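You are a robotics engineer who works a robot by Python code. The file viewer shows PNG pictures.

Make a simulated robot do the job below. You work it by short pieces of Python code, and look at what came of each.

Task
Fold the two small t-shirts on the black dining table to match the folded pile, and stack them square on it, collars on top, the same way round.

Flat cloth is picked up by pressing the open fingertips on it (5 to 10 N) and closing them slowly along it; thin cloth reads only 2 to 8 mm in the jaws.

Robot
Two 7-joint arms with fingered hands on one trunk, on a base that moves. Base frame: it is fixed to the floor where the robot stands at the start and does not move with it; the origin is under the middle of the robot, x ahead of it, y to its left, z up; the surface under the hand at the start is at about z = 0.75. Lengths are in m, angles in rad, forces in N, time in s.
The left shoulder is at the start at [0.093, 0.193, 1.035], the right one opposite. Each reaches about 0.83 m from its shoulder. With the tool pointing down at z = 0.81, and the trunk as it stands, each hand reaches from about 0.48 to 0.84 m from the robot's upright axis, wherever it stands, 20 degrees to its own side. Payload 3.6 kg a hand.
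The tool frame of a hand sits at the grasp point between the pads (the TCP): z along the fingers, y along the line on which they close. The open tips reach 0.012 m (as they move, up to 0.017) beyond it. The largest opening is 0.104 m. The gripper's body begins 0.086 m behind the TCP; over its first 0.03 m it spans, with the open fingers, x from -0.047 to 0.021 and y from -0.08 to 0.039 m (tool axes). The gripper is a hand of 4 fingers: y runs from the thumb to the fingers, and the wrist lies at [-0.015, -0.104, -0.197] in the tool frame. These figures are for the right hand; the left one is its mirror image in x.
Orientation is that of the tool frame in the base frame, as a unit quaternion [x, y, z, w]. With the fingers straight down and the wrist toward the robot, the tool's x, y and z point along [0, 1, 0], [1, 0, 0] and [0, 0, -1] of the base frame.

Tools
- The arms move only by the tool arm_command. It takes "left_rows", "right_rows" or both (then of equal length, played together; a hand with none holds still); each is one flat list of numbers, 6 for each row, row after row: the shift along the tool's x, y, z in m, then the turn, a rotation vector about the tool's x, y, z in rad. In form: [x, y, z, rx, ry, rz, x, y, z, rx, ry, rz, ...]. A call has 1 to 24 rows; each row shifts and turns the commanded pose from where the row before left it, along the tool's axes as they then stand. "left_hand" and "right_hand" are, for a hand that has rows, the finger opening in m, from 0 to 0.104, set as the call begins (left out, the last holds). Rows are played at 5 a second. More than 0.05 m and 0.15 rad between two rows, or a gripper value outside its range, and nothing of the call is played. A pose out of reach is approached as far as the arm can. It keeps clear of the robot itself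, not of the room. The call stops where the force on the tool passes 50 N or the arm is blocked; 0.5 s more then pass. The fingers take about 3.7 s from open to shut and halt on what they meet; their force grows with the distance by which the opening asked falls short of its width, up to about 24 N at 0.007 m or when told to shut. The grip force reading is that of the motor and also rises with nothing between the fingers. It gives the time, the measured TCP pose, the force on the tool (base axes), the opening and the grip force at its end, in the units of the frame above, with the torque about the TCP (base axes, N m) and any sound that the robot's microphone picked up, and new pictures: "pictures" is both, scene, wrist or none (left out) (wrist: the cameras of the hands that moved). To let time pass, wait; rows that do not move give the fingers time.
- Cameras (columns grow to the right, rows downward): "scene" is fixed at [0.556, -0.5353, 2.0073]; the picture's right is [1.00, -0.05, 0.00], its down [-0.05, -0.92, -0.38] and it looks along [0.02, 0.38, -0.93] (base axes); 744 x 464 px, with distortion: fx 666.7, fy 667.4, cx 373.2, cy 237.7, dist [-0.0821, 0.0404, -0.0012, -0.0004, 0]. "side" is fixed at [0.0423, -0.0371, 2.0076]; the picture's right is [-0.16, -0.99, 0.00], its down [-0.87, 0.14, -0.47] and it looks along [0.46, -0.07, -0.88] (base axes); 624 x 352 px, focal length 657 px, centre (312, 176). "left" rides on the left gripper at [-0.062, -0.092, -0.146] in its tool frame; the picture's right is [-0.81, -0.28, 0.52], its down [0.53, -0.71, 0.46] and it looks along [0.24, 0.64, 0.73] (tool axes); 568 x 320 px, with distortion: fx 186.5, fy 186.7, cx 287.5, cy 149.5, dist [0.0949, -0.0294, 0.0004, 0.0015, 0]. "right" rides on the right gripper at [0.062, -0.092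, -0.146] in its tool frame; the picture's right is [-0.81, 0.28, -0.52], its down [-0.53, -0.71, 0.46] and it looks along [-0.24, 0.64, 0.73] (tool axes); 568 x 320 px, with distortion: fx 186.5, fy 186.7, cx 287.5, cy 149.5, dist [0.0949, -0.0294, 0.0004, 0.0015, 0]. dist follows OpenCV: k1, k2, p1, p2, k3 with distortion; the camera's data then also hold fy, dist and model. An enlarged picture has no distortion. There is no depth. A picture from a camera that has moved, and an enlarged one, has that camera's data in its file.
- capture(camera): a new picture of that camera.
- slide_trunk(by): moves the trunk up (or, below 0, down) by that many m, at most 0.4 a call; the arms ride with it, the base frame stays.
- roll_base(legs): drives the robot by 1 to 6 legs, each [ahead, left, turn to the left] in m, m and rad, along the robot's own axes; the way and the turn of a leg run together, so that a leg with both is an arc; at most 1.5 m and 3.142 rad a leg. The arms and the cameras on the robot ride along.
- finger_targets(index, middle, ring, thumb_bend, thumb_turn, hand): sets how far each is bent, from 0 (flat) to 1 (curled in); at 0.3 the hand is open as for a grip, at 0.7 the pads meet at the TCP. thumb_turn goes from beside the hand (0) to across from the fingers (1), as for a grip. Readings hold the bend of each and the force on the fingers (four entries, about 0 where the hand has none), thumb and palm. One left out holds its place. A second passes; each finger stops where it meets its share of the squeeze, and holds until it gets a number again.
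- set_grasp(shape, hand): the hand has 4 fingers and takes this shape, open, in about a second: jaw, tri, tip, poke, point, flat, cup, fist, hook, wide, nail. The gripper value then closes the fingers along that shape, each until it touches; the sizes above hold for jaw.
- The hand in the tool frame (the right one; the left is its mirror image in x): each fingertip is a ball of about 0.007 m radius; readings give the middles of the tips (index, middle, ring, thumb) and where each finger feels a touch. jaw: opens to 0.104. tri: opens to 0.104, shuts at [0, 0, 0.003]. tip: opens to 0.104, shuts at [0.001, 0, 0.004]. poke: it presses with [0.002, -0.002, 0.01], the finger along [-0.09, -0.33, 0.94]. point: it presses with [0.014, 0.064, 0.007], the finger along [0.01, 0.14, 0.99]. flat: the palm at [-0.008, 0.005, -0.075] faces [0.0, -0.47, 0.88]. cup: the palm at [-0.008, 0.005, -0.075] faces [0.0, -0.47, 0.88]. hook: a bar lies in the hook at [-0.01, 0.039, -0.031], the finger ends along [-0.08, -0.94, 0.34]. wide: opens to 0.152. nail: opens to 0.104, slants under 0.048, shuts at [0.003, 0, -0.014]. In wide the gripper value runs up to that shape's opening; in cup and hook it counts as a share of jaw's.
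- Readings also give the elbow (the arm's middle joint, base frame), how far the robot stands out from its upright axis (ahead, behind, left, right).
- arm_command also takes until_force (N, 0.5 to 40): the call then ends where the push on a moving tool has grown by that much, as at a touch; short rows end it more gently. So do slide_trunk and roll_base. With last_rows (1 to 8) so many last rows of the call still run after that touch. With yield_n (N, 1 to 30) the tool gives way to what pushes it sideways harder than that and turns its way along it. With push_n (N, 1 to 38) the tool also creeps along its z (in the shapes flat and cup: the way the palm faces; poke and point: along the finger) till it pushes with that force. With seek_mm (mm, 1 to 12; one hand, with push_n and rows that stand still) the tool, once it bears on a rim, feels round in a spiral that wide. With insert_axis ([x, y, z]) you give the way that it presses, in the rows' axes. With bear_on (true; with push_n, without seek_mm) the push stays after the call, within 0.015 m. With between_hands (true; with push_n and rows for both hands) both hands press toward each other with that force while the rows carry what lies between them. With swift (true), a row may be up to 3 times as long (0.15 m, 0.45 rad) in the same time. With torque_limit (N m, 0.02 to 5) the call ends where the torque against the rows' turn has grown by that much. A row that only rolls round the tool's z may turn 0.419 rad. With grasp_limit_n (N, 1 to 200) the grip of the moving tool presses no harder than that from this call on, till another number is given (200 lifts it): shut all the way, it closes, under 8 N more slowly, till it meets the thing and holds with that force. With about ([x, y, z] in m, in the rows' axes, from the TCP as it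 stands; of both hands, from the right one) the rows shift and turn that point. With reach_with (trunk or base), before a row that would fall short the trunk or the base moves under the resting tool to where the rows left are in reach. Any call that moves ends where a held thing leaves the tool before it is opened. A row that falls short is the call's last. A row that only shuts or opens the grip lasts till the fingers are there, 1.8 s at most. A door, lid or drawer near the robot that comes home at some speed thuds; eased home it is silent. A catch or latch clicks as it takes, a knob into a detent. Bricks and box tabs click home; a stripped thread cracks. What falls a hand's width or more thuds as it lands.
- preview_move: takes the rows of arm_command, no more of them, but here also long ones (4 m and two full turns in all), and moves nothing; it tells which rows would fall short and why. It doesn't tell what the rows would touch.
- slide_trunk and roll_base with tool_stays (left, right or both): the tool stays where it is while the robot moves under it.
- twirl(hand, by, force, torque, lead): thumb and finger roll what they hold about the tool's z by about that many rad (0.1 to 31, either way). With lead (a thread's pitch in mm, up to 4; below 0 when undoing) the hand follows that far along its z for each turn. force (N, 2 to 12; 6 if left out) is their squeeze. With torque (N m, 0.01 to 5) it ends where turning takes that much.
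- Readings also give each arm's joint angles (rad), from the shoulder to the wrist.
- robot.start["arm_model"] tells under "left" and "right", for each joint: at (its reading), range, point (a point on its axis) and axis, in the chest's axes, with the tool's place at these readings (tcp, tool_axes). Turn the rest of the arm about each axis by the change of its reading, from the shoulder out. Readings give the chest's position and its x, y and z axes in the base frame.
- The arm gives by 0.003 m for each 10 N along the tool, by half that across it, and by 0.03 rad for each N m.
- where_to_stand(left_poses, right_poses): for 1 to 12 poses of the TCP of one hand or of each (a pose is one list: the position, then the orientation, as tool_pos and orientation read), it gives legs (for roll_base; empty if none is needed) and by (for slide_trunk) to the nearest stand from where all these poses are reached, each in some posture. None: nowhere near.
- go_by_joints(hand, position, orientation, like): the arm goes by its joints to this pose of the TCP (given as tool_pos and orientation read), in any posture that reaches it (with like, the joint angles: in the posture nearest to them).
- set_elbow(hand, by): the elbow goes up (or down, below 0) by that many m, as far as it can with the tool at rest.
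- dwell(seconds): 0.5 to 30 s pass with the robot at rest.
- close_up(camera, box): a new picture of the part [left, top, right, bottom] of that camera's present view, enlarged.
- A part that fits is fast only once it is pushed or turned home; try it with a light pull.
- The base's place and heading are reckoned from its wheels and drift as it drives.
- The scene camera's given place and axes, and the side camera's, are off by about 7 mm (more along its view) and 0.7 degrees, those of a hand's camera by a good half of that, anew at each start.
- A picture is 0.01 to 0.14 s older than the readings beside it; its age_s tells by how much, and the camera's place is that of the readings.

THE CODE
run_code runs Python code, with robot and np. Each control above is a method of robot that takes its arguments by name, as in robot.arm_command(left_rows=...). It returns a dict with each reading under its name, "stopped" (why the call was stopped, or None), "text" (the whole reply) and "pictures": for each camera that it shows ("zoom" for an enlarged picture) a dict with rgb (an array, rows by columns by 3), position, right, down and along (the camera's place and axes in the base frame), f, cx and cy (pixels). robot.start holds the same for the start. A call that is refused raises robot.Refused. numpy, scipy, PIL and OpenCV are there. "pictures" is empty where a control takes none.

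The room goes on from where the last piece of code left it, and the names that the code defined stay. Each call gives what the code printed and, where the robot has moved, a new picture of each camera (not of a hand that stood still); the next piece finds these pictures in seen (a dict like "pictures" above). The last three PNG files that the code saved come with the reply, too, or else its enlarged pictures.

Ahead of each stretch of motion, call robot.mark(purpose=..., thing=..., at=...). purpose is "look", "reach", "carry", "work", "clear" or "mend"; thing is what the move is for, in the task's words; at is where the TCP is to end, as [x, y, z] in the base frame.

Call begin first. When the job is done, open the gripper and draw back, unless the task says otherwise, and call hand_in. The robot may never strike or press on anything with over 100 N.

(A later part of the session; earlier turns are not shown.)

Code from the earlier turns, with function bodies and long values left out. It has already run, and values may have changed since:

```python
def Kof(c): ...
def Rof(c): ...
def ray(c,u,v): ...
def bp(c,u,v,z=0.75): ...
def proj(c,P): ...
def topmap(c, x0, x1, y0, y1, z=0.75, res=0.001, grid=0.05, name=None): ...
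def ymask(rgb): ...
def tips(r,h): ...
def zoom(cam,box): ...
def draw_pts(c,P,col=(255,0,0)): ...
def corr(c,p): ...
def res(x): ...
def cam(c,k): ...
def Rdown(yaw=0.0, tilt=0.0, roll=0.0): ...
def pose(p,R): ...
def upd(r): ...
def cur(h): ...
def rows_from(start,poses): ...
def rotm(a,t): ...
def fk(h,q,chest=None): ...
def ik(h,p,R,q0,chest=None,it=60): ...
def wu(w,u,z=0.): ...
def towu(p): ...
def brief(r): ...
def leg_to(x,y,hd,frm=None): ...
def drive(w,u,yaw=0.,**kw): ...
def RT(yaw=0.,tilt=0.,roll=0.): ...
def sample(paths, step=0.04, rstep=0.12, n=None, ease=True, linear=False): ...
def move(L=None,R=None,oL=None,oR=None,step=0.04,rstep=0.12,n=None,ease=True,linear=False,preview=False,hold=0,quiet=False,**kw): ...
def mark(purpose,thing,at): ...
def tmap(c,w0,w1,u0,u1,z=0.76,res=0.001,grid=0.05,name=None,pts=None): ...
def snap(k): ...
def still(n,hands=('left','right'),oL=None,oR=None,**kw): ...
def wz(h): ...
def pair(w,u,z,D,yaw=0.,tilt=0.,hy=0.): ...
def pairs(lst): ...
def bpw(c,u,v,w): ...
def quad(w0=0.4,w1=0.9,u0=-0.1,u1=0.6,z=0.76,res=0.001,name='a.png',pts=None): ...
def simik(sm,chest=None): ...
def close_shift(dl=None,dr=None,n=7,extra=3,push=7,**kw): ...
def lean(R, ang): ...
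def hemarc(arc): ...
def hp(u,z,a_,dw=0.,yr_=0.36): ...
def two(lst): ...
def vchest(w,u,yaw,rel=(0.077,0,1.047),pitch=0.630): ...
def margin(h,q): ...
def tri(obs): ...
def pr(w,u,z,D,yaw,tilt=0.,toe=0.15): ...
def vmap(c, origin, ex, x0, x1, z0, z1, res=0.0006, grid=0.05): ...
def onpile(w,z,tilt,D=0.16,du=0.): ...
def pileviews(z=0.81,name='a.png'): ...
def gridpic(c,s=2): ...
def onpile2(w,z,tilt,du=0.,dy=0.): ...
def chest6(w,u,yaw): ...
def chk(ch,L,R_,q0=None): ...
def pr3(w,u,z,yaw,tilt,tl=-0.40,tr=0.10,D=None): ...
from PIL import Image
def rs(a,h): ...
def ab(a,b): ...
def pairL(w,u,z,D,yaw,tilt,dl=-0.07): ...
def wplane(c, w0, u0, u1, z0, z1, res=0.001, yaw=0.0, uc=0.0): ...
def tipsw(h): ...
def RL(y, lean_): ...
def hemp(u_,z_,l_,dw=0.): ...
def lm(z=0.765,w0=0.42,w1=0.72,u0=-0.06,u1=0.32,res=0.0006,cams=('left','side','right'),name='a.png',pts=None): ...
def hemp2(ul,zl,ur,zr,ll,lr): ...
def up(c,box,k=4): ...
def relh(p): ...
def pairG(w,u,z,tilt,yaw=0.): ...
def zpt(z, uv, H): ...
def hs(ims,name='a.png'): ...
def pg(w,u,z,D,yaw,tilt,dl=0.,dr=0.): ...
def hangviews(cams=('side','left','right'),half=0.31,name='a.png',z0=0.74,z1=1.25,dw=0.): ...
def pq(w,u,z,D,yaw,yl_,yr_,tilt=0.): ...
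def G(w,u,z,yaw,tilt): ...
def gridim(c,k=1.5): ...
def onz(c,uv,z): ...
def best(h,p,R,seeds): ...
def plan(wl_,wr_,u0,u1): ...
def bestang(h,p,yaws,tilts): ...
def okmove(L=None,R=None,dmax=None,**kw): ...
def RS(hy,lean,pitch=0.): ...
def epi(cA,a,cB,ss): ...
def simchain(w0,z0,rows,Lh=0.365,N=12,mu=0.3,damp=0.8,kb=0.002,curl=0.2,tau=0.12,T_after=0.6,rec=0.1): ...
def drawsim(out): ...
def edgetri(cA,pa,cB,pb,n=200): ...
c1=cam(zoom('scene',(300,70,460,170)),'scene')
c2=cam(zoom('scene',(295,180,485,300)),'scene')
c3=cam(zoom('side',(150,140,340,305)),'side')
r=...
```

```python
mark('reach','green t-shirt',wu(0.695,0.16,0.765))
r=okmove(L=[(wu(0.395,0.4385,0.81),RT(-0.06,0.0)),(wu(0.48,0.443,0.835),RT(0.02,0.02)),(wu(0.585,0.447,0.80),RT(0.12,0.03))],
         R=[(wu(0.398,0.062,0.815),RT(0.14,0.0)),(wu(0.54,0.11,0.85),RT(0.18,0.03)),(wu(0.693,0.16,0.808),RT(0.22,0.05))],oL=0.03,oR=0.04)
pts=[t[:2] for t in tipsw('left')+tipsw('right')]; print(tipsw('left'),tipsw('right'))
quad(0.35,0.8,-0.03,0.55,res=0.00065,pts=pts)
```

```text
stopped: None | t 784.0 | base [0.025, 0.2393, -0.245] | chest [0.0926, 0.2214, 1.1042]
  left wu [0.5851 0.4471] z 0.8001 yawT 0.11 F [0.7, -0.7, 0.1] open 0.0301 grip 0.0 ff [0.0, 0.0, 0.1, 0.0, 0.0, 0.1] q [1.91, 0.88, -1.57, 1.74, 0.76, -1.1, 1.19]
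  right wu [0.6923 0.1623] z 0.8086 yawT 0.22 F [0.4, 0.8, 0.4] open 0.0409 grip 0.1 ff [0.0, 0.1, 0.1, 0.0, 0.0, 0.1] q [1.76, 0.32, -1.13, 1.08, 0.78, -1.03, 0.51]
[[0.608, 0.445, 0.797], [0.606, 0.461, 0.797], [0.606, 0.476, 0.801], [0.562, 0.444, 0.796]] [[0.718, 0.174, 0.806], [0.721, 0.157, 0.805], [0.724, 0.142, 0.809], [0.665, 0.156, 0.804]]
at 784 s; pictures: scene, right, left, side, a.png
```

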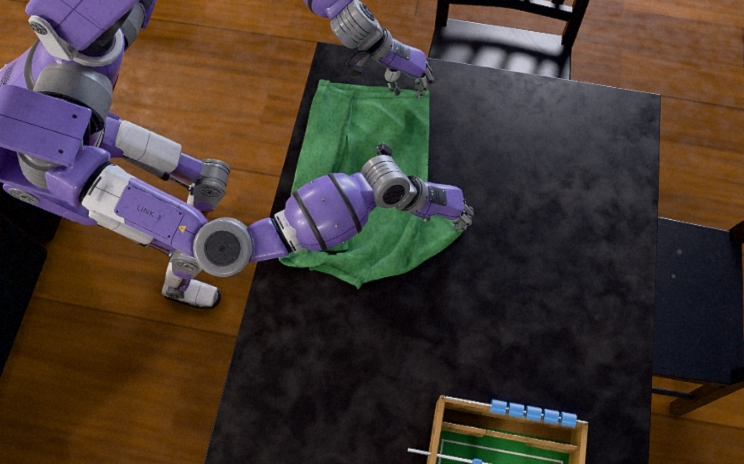

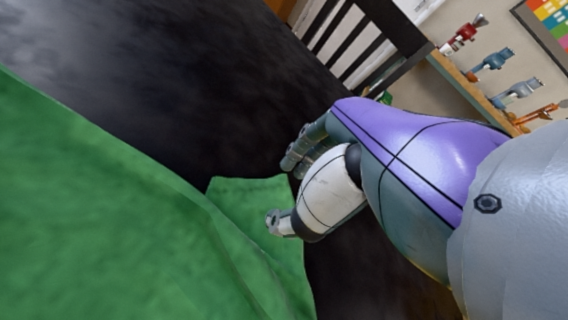

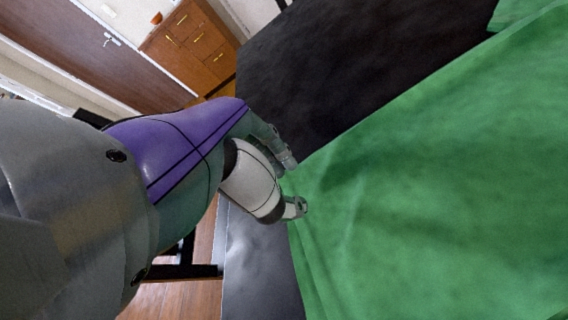

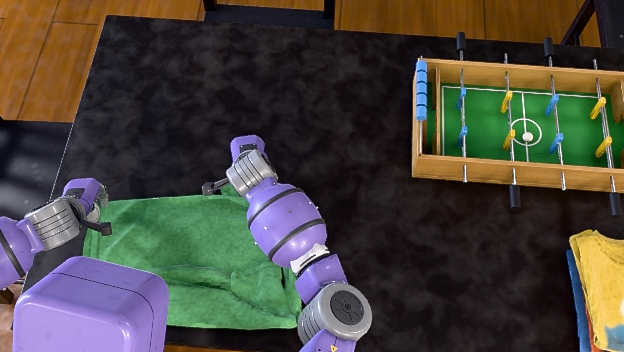

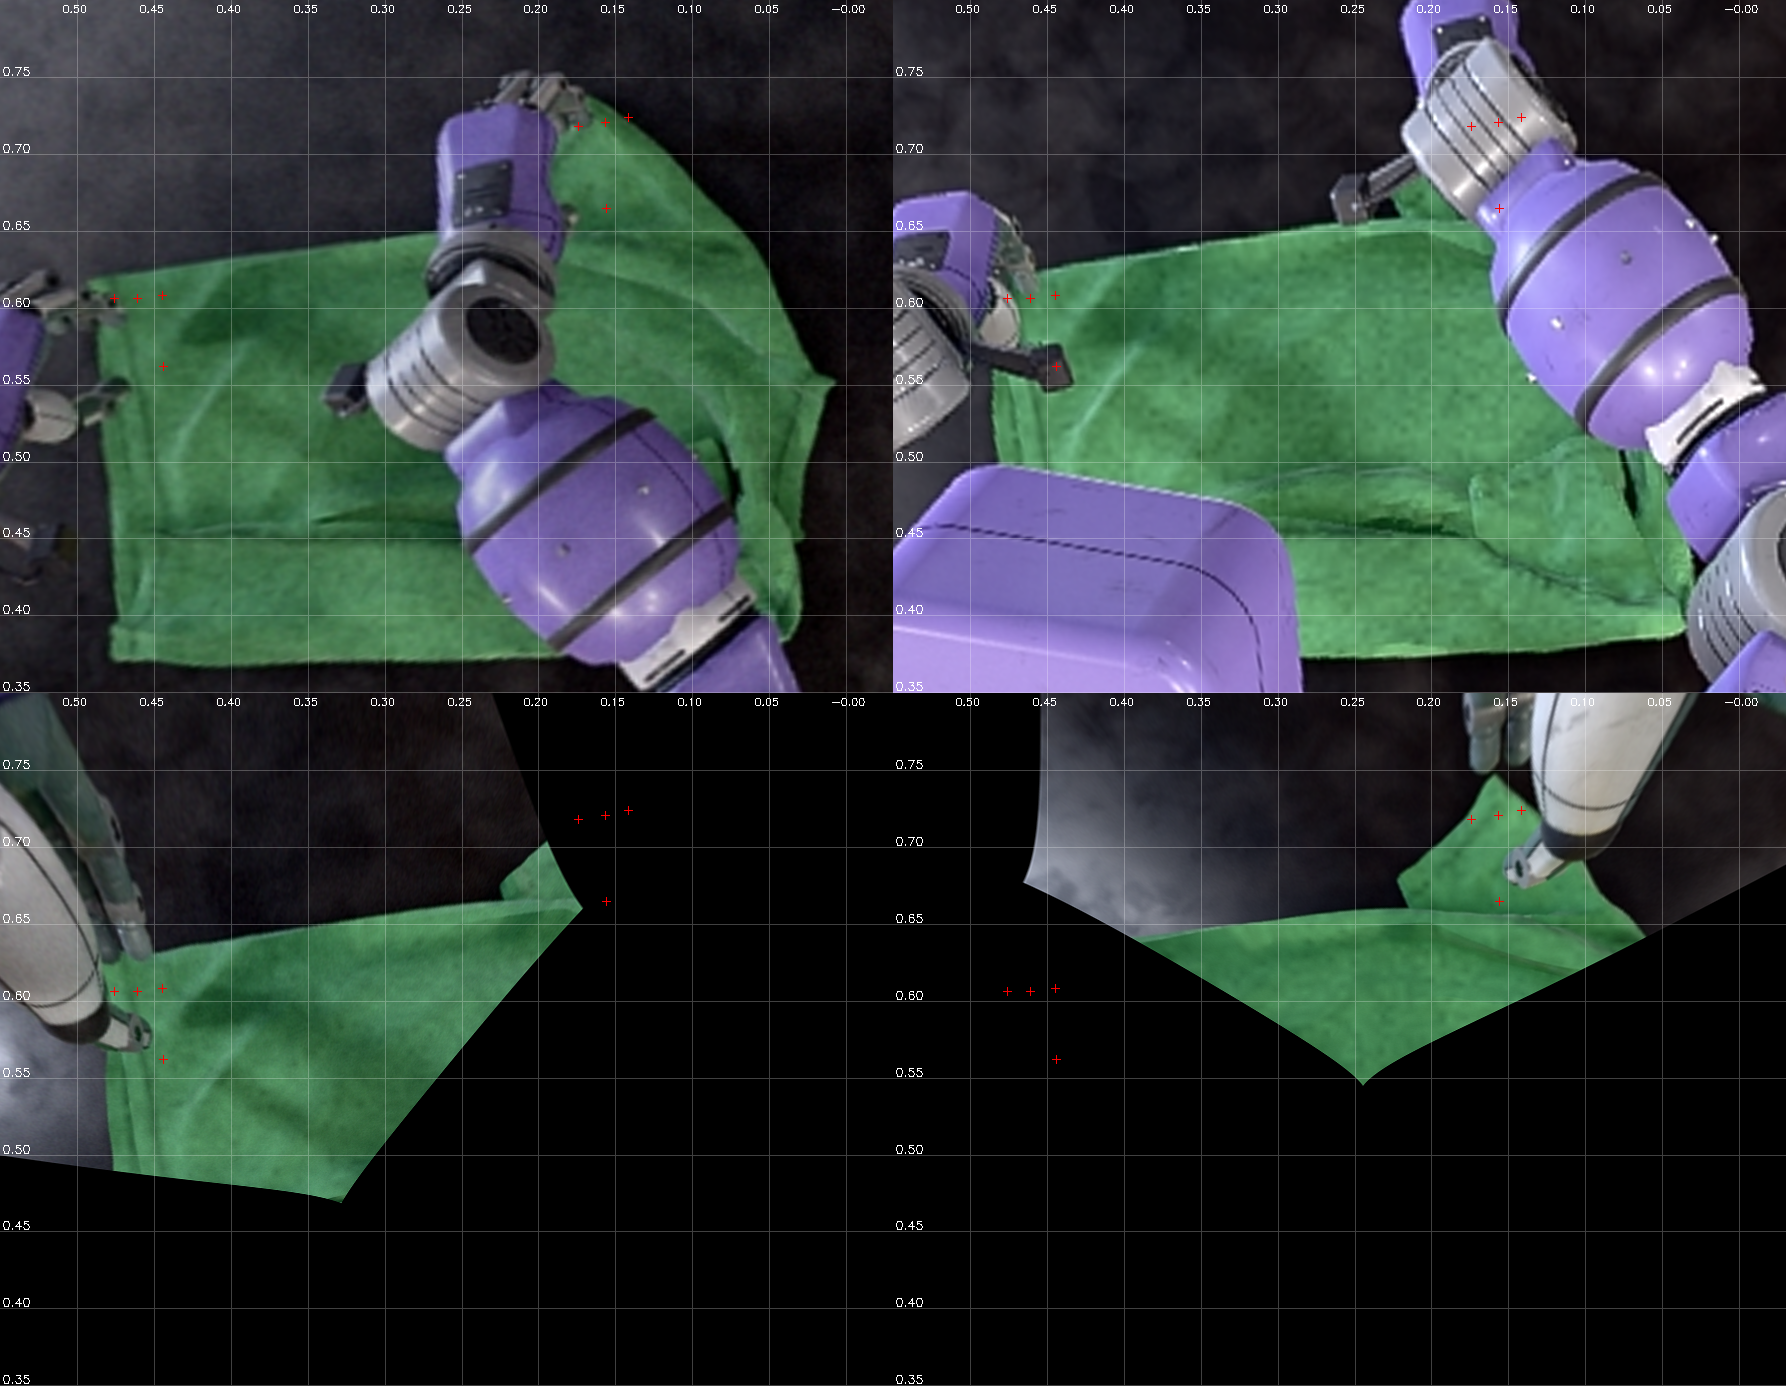

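```python
okmove(L=[(wu(0.590,0.447,0.777),RT(0.11,0.03))],R=[(wu(0.696,0.154,0.777),RT(0.2,0.04))],quiet=True,n=3)
still(6,push_n=7); print(tipsw('left'),tipsw('right'))
close_shift(-0.015,-0.019)
mark('work','green t-shirt',wu(0.49,0.143,0.785))
r=okmove(L=[(wu(0.575,0.446,0.785),RT(0.11,0.05))],R=[(wu(0.675,0.150,0.80),RT(0.2,0.08))],step=0.015)
quad(0.35,0.8,-0.03,0.55,res=0.00065)
```

```text
stopped: None | t 786.6 | base [0.0251, 0.2393, -0.245] | chest [0.0917, 0.2217, 1.1044]
  left wu [0.5904 0.4465] z 0.7641 yawT 0.11 F [-0.2, -0.2, 6.7] open 0.0301 grip 0.1 ff [0.0, 0.1, 0.0, 0.0, 0.1, 0.0] q [1.84, 0.84, -1.57, 1.67, 0.7, -1.03, 1.21]
  right wu [0.6966 0.1531] z 0.7647 yawT 0.21 F [0.5, 0.5, 6.1] open 0.0413 grip 0.1 ff [0.0, 0.0, 0.0, 0.0, 0.0, 0.0] q [1.7, 0.29, -1.13, 0.97, 0.76, -0.94, 0.47]
[[0.613, 0.444, 0.761], [0.611, 0.46, 0.761], [0.611, 0.476, 0.765], [0.568, 0.444, 0.76]] [[0.722, 0.165, 0.762], [0.725, 0.147, 0.761], [0.728, 0.132, 0.765], [0.67, 0.147, 0.76]]
stopped: None | t 789.2 | base [0.0251, 0.2393, -0.245] | chest [0.0917, 0.2217, 1.1043]
  left wu [0.5765 0.4444] z 0.7646 yawT 0.11 F [1.2, -1.0, 7.1] open 0.0 grip 23.9 ff [0.0, 0.1, 0.0, 0.0, 0.0, 0.1] q [1.83, 0.87, -1.57, 1.74, 0.67, -1.06, 1.25]
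  right wu [0.6783 0.1508] z 0.7649 yawT 0.21 F [0.1, 1.9, 6.9] open 0.0 grip 24.2 ff [0.0, 0.0, 0.0, 0.0, 0.0, 0.1] q [1.66, 0.36, -1.13, 1.12, 0.72, -0.98, 0.54]
left [[-0.0064, 0.005, 0.005], [0.0134, 0.0035, 0.0046], [0.0279, -0.0011, 0.0002], [0.0015, -0.0102, 0.0045]]
right [[0.0077, 0.0028, 0.0037], [-0.0133, 0.0007, 0.0036], [-0.0266, -0.0004, 0.001], [-0.002, -0.0086, 0.0036]]
stopped: None | t 790.4 | base [0.0251, 0.2393, -0.245] | chest [0.0928, 0.2215, 1.1042]
  left wu [0.5743 0.4467] z 0.7808 yawT 0.11 F [0.2, -0.6, -0.1] open 0.0 grip 23.7 ff [0.0, 0.1, 0.0, 0.0, 0.1, 0.1] q [1.85, 0.89, -1.55, 1.78, 0.69, -1.09, 1.23]
  right wu [0.6746 0.1479] z 0.7956 yawT 0.20 F [0.5, 0.7, 0.0] open 0.0 grip 24.7 ff [0.0, 0.0, 0.0, 0.1, 0.0, 0.1] q [1.68, 0.4, -1.1, 1.23, 0.7, -1.05, 0.59]
at 793 s; pictures: scene, right, left, side, a.png
```

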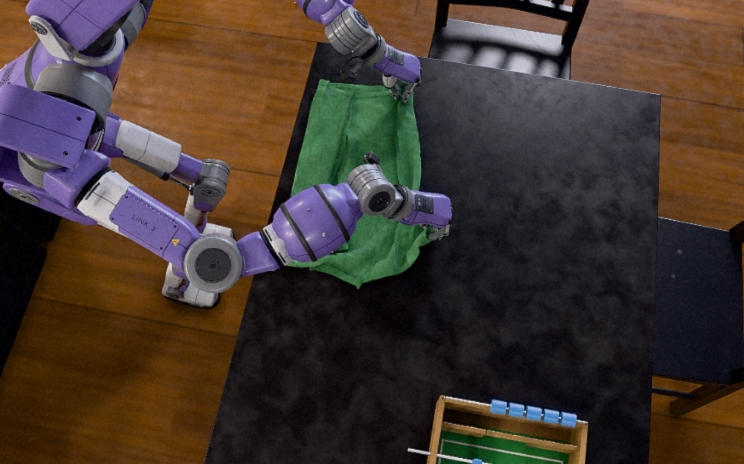

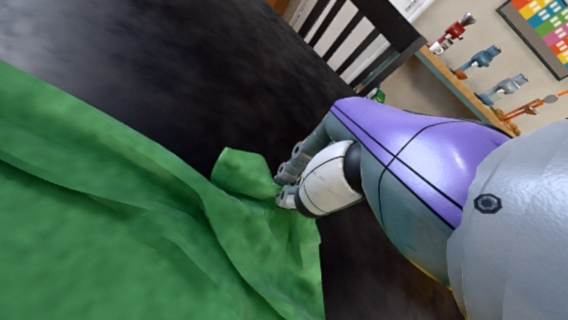

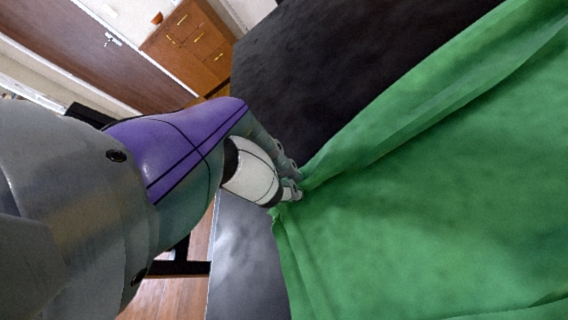

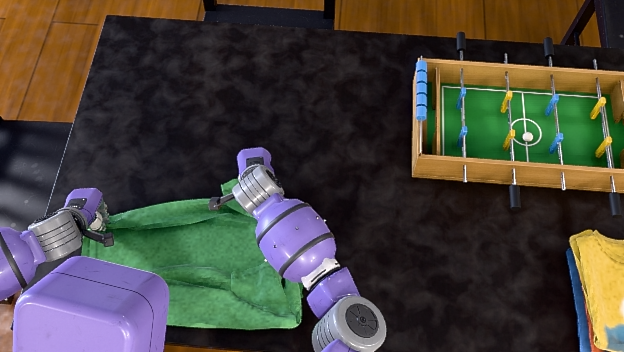

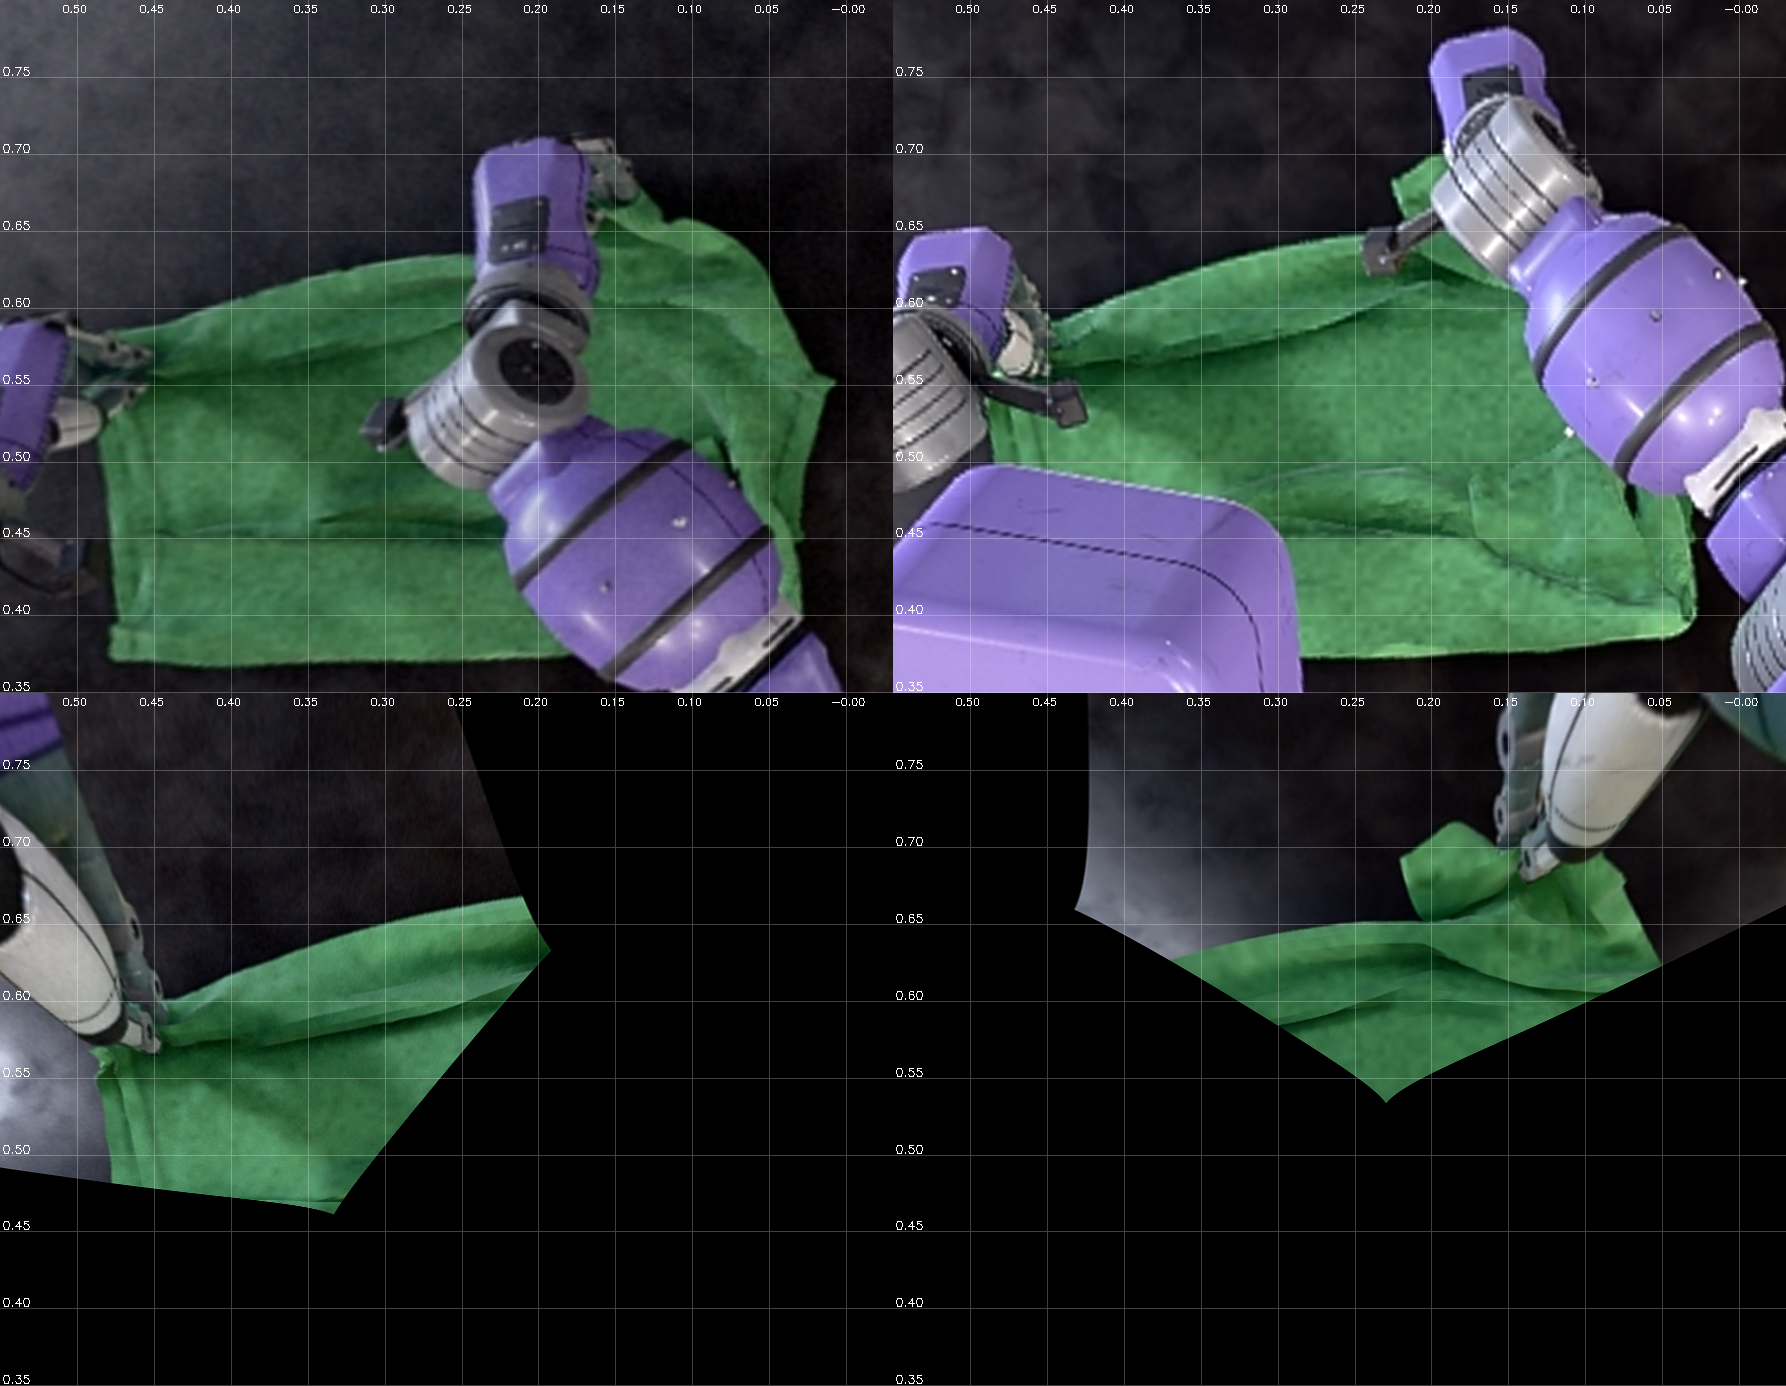

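```python
Lp=[(0.569,0.447,0.797,.09),(0.558,0.447,0.806,.14),(0.544,0.447,0.804,.18),(0.532,0.446,0.794,.2),(0.525,0.445,0.782,.2)]
Rp=[(0.655,0.143,0.848,.12),(0.60,0.138,0.876,.17),(0.545,0.135,0.863,.2),(0.505,0.134,0.828,.2),(0.487,0.134,0.792,.18)]
r=okmove(L=[(wu(*x[:3]),RT(0.09,x[3])) for x in Lp],R=[(wu(*x[:3]),RT(0.2,x[3])) for x in Rp],dmax=0.335,step=0.025)
quad(0.33,0.72,-0.03,0.55,res=0.00065)
```

```text
stopped: None | t 796.2 | base [0.0251, 0.2393, -0.245] | chest [0.0927, 0.2214, 1.104]
  left wu [0.5246 0.445 ] z 0.782 yawT 0.09 F [0.2, -0.6, 0.4] open 0.0 grip 24.1 ff [0.0, 0.1, 0.1, 0.1, 0.0, 0.0] q [1.76, 1.03, -1.59, 2.07, 0.36, -1.14, 1.46]
  right wu [0.4873 0.1341] z 0.7917 yawT 0.20 F [0.6, 0.9, 0.5] open 0.0 grip 23.6 ff [0.0, 0.0, 0.0, 0.0, 0.1, 0.1] q [1.36, 0.82, -1.11, 2.18, 0.36, -1.27, 1.05]
at 796 s; pictures: scene, right, left, side, a.png
```

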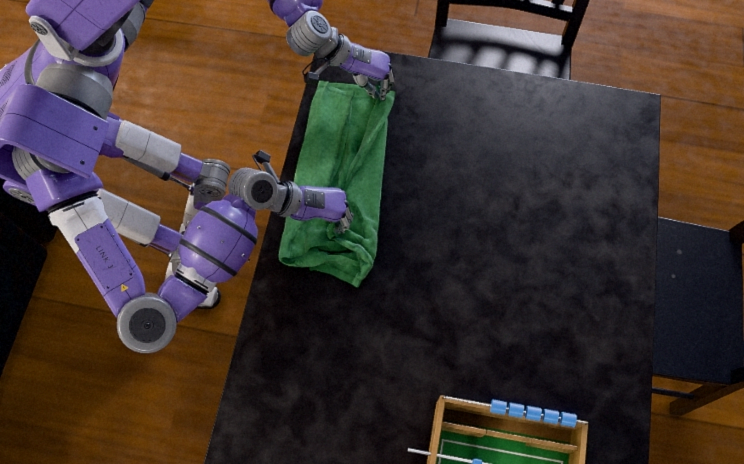

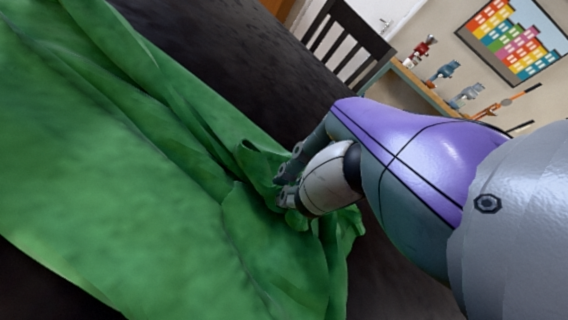

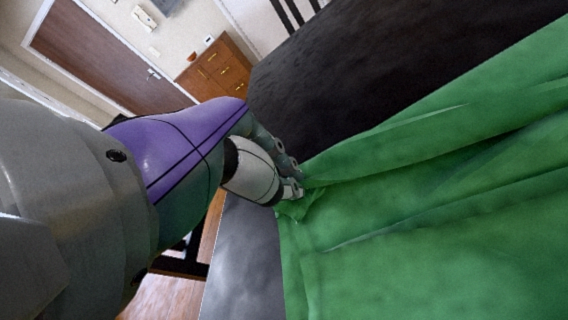

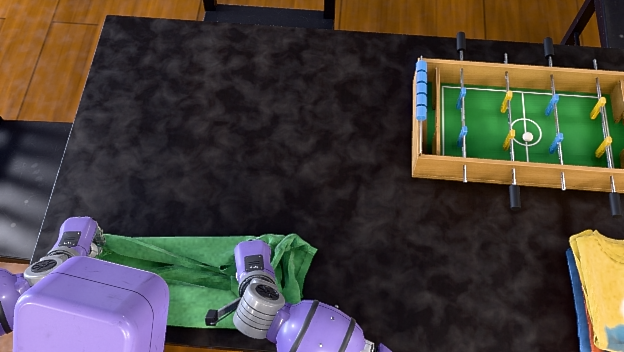

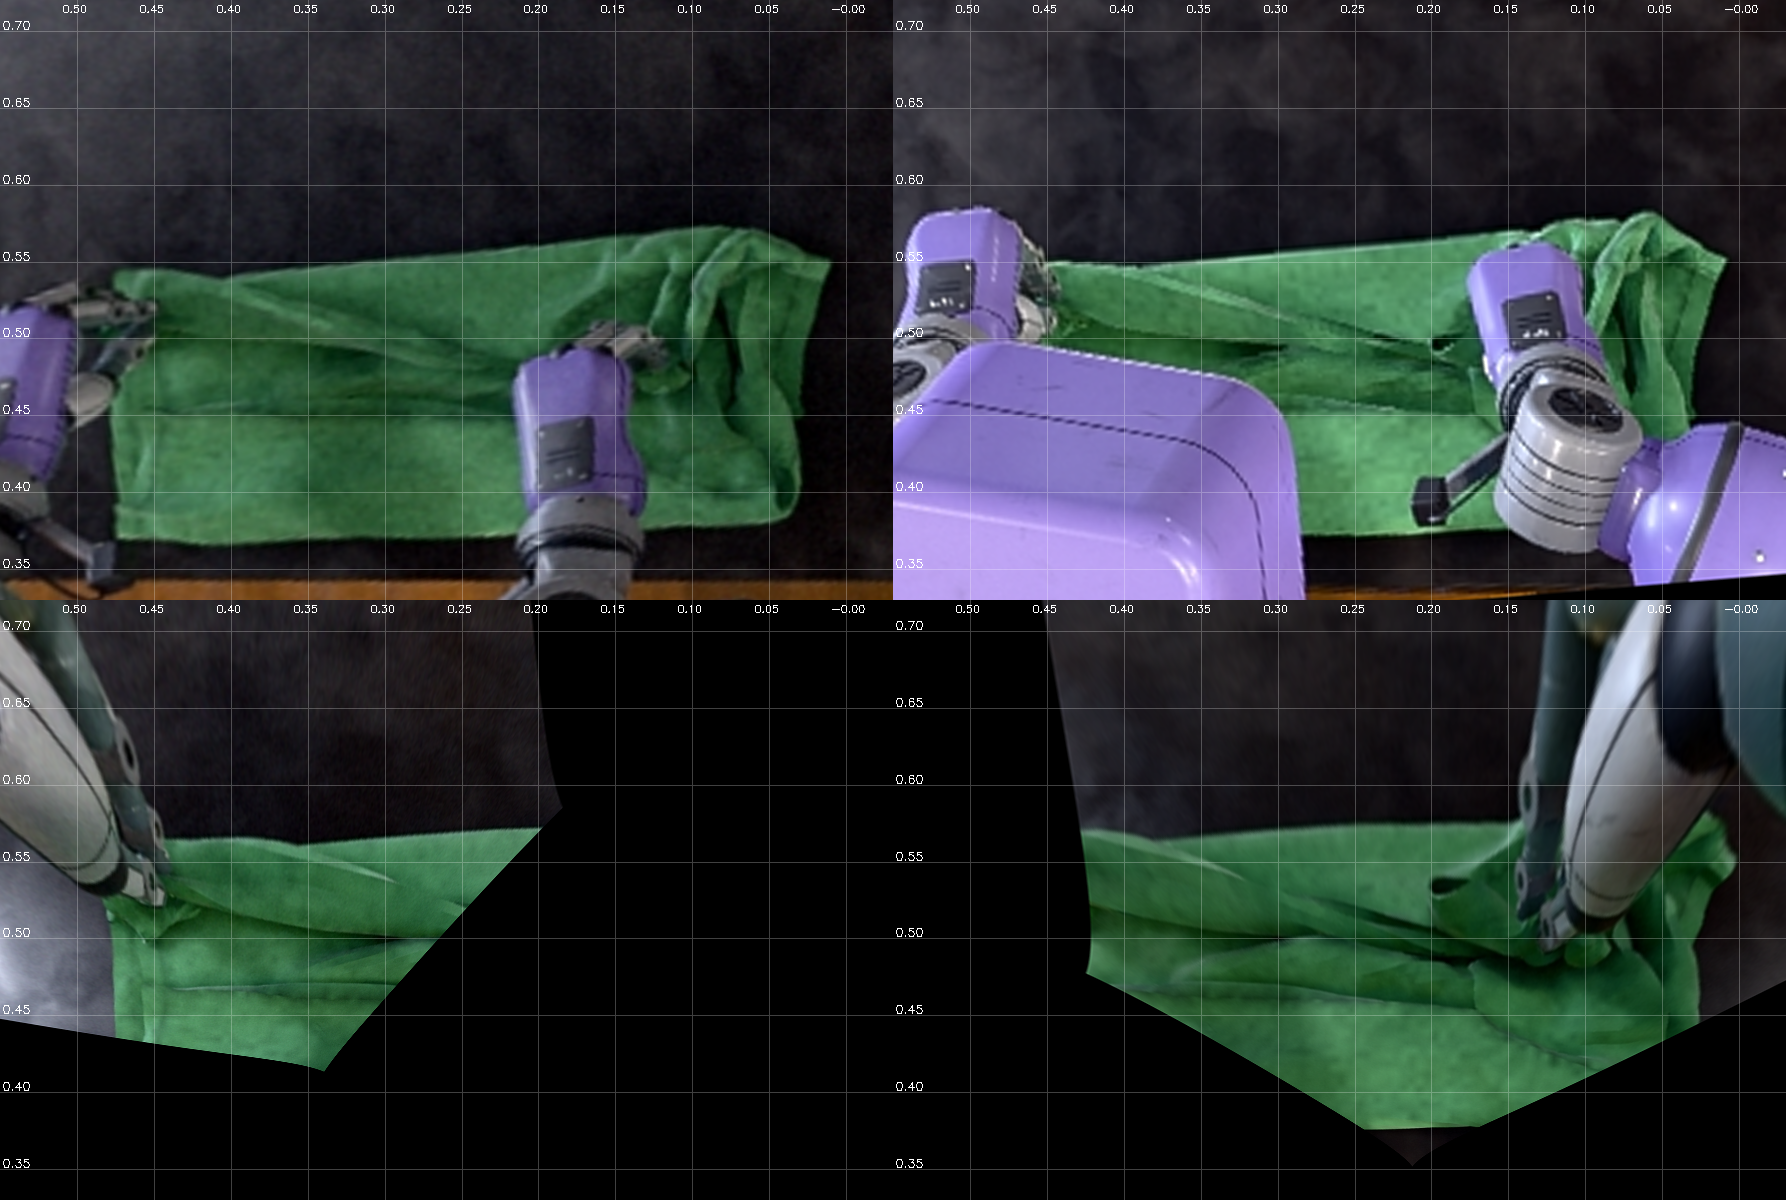

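```python
cp=cam(zoom('side',(520,215,624,352)),'side')
c2=cam(zoom('scene',(270,190,400,300)),'scene')
hs([tmap(cp,0.33,0.66,-0.72,-0.42,z=0.775,res=0.0005,grid=0.02),tmap(c2,0.33,0.66,-0.03,0.27,z=0.765,res=0.0005,grid=0.02)],'a.png')
Image.fromarray(gridim(c2,2)).save('b.png')
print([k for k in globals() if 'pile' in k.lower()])
import os; print([f for f in os.listdir('.') if f.endswith('png')][:80])
```

```text
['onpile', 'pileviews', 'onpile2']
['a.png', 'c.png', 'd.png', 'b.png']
at 796 s; pictures: a.png, b.png
```

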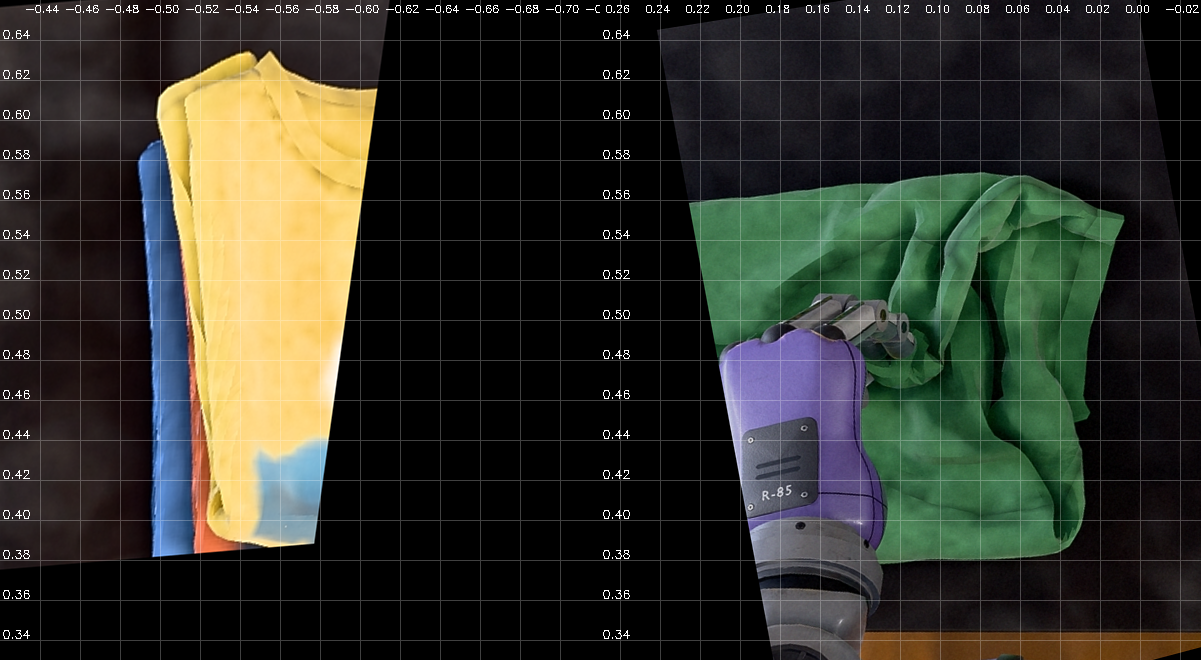

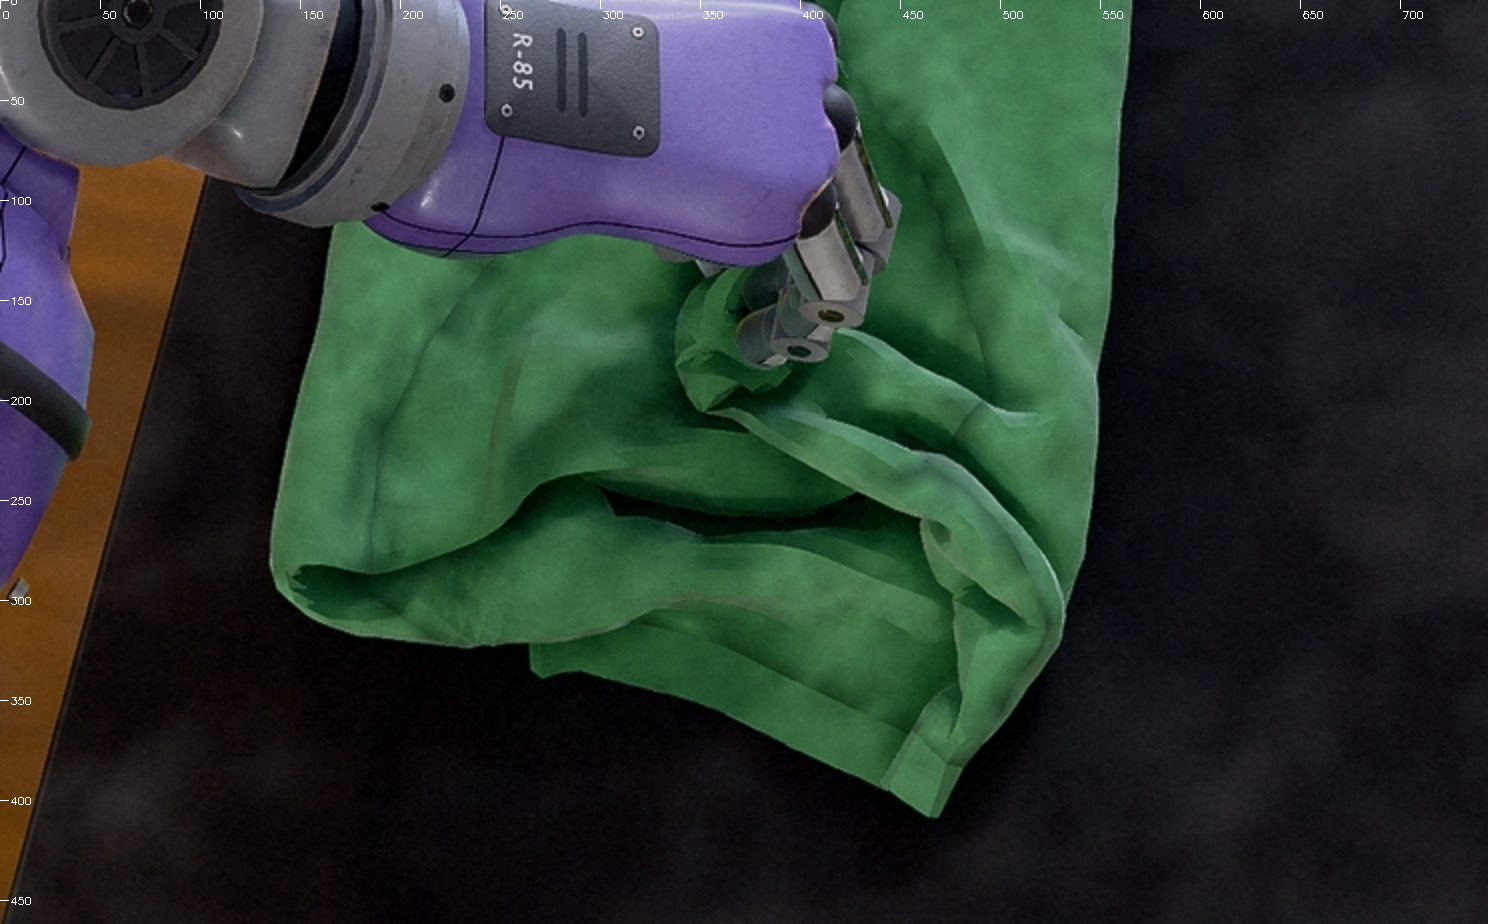

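```python
r=okmove(R=[(wu(0.505,0.128,0.815),RT(0.2,0.18)),(wu(0.54,0.121,0.828),RT(0.2,0.18)),(wu(0.525,0.119,0.812),RT(0.2,0.18)),(wu(0.509,0.119,0.793),RT(0.2,0.18))],step=0.022)
c2=cam(zoom('scene',(270,190,400,300)),'scene')
quad(0.33,0.72,-0.03,0.55,res=0.00065)
Image.fromarray(gridim(c2,2)).save('b.png')
```

```text
stopped: None | t 798.2 | base [0.0251, 0.2393, -0.245] | chest [0.0924, 0.2214, 1.1057]
  left wu [0.5247 0.4449] z 0.7821 yawT 0.09 F [-0.4, -0.9, 0.0] open 0.0 grip 24.3 ff [0.0, 0.1, 0.0, 0.1, 0.1, 0.1] q [1.76, 1.02, -1.59, 2.07, 0.36, -1.14, 1.46]
  right wu [0.5091 0.1188] z 0.7923 yawT 0.20 F [0.6, 1.1, 0.5] open 0.0 grip 24.0 ff [0.0, 0.0, 0.1, 0.0, 0.0, 0.0] q [1.37, 0.83, -1.09, 2.1, 0.4, -1.2, 1.0]
at 799 s; pictures: scene, right, side, a.png, b.png
```

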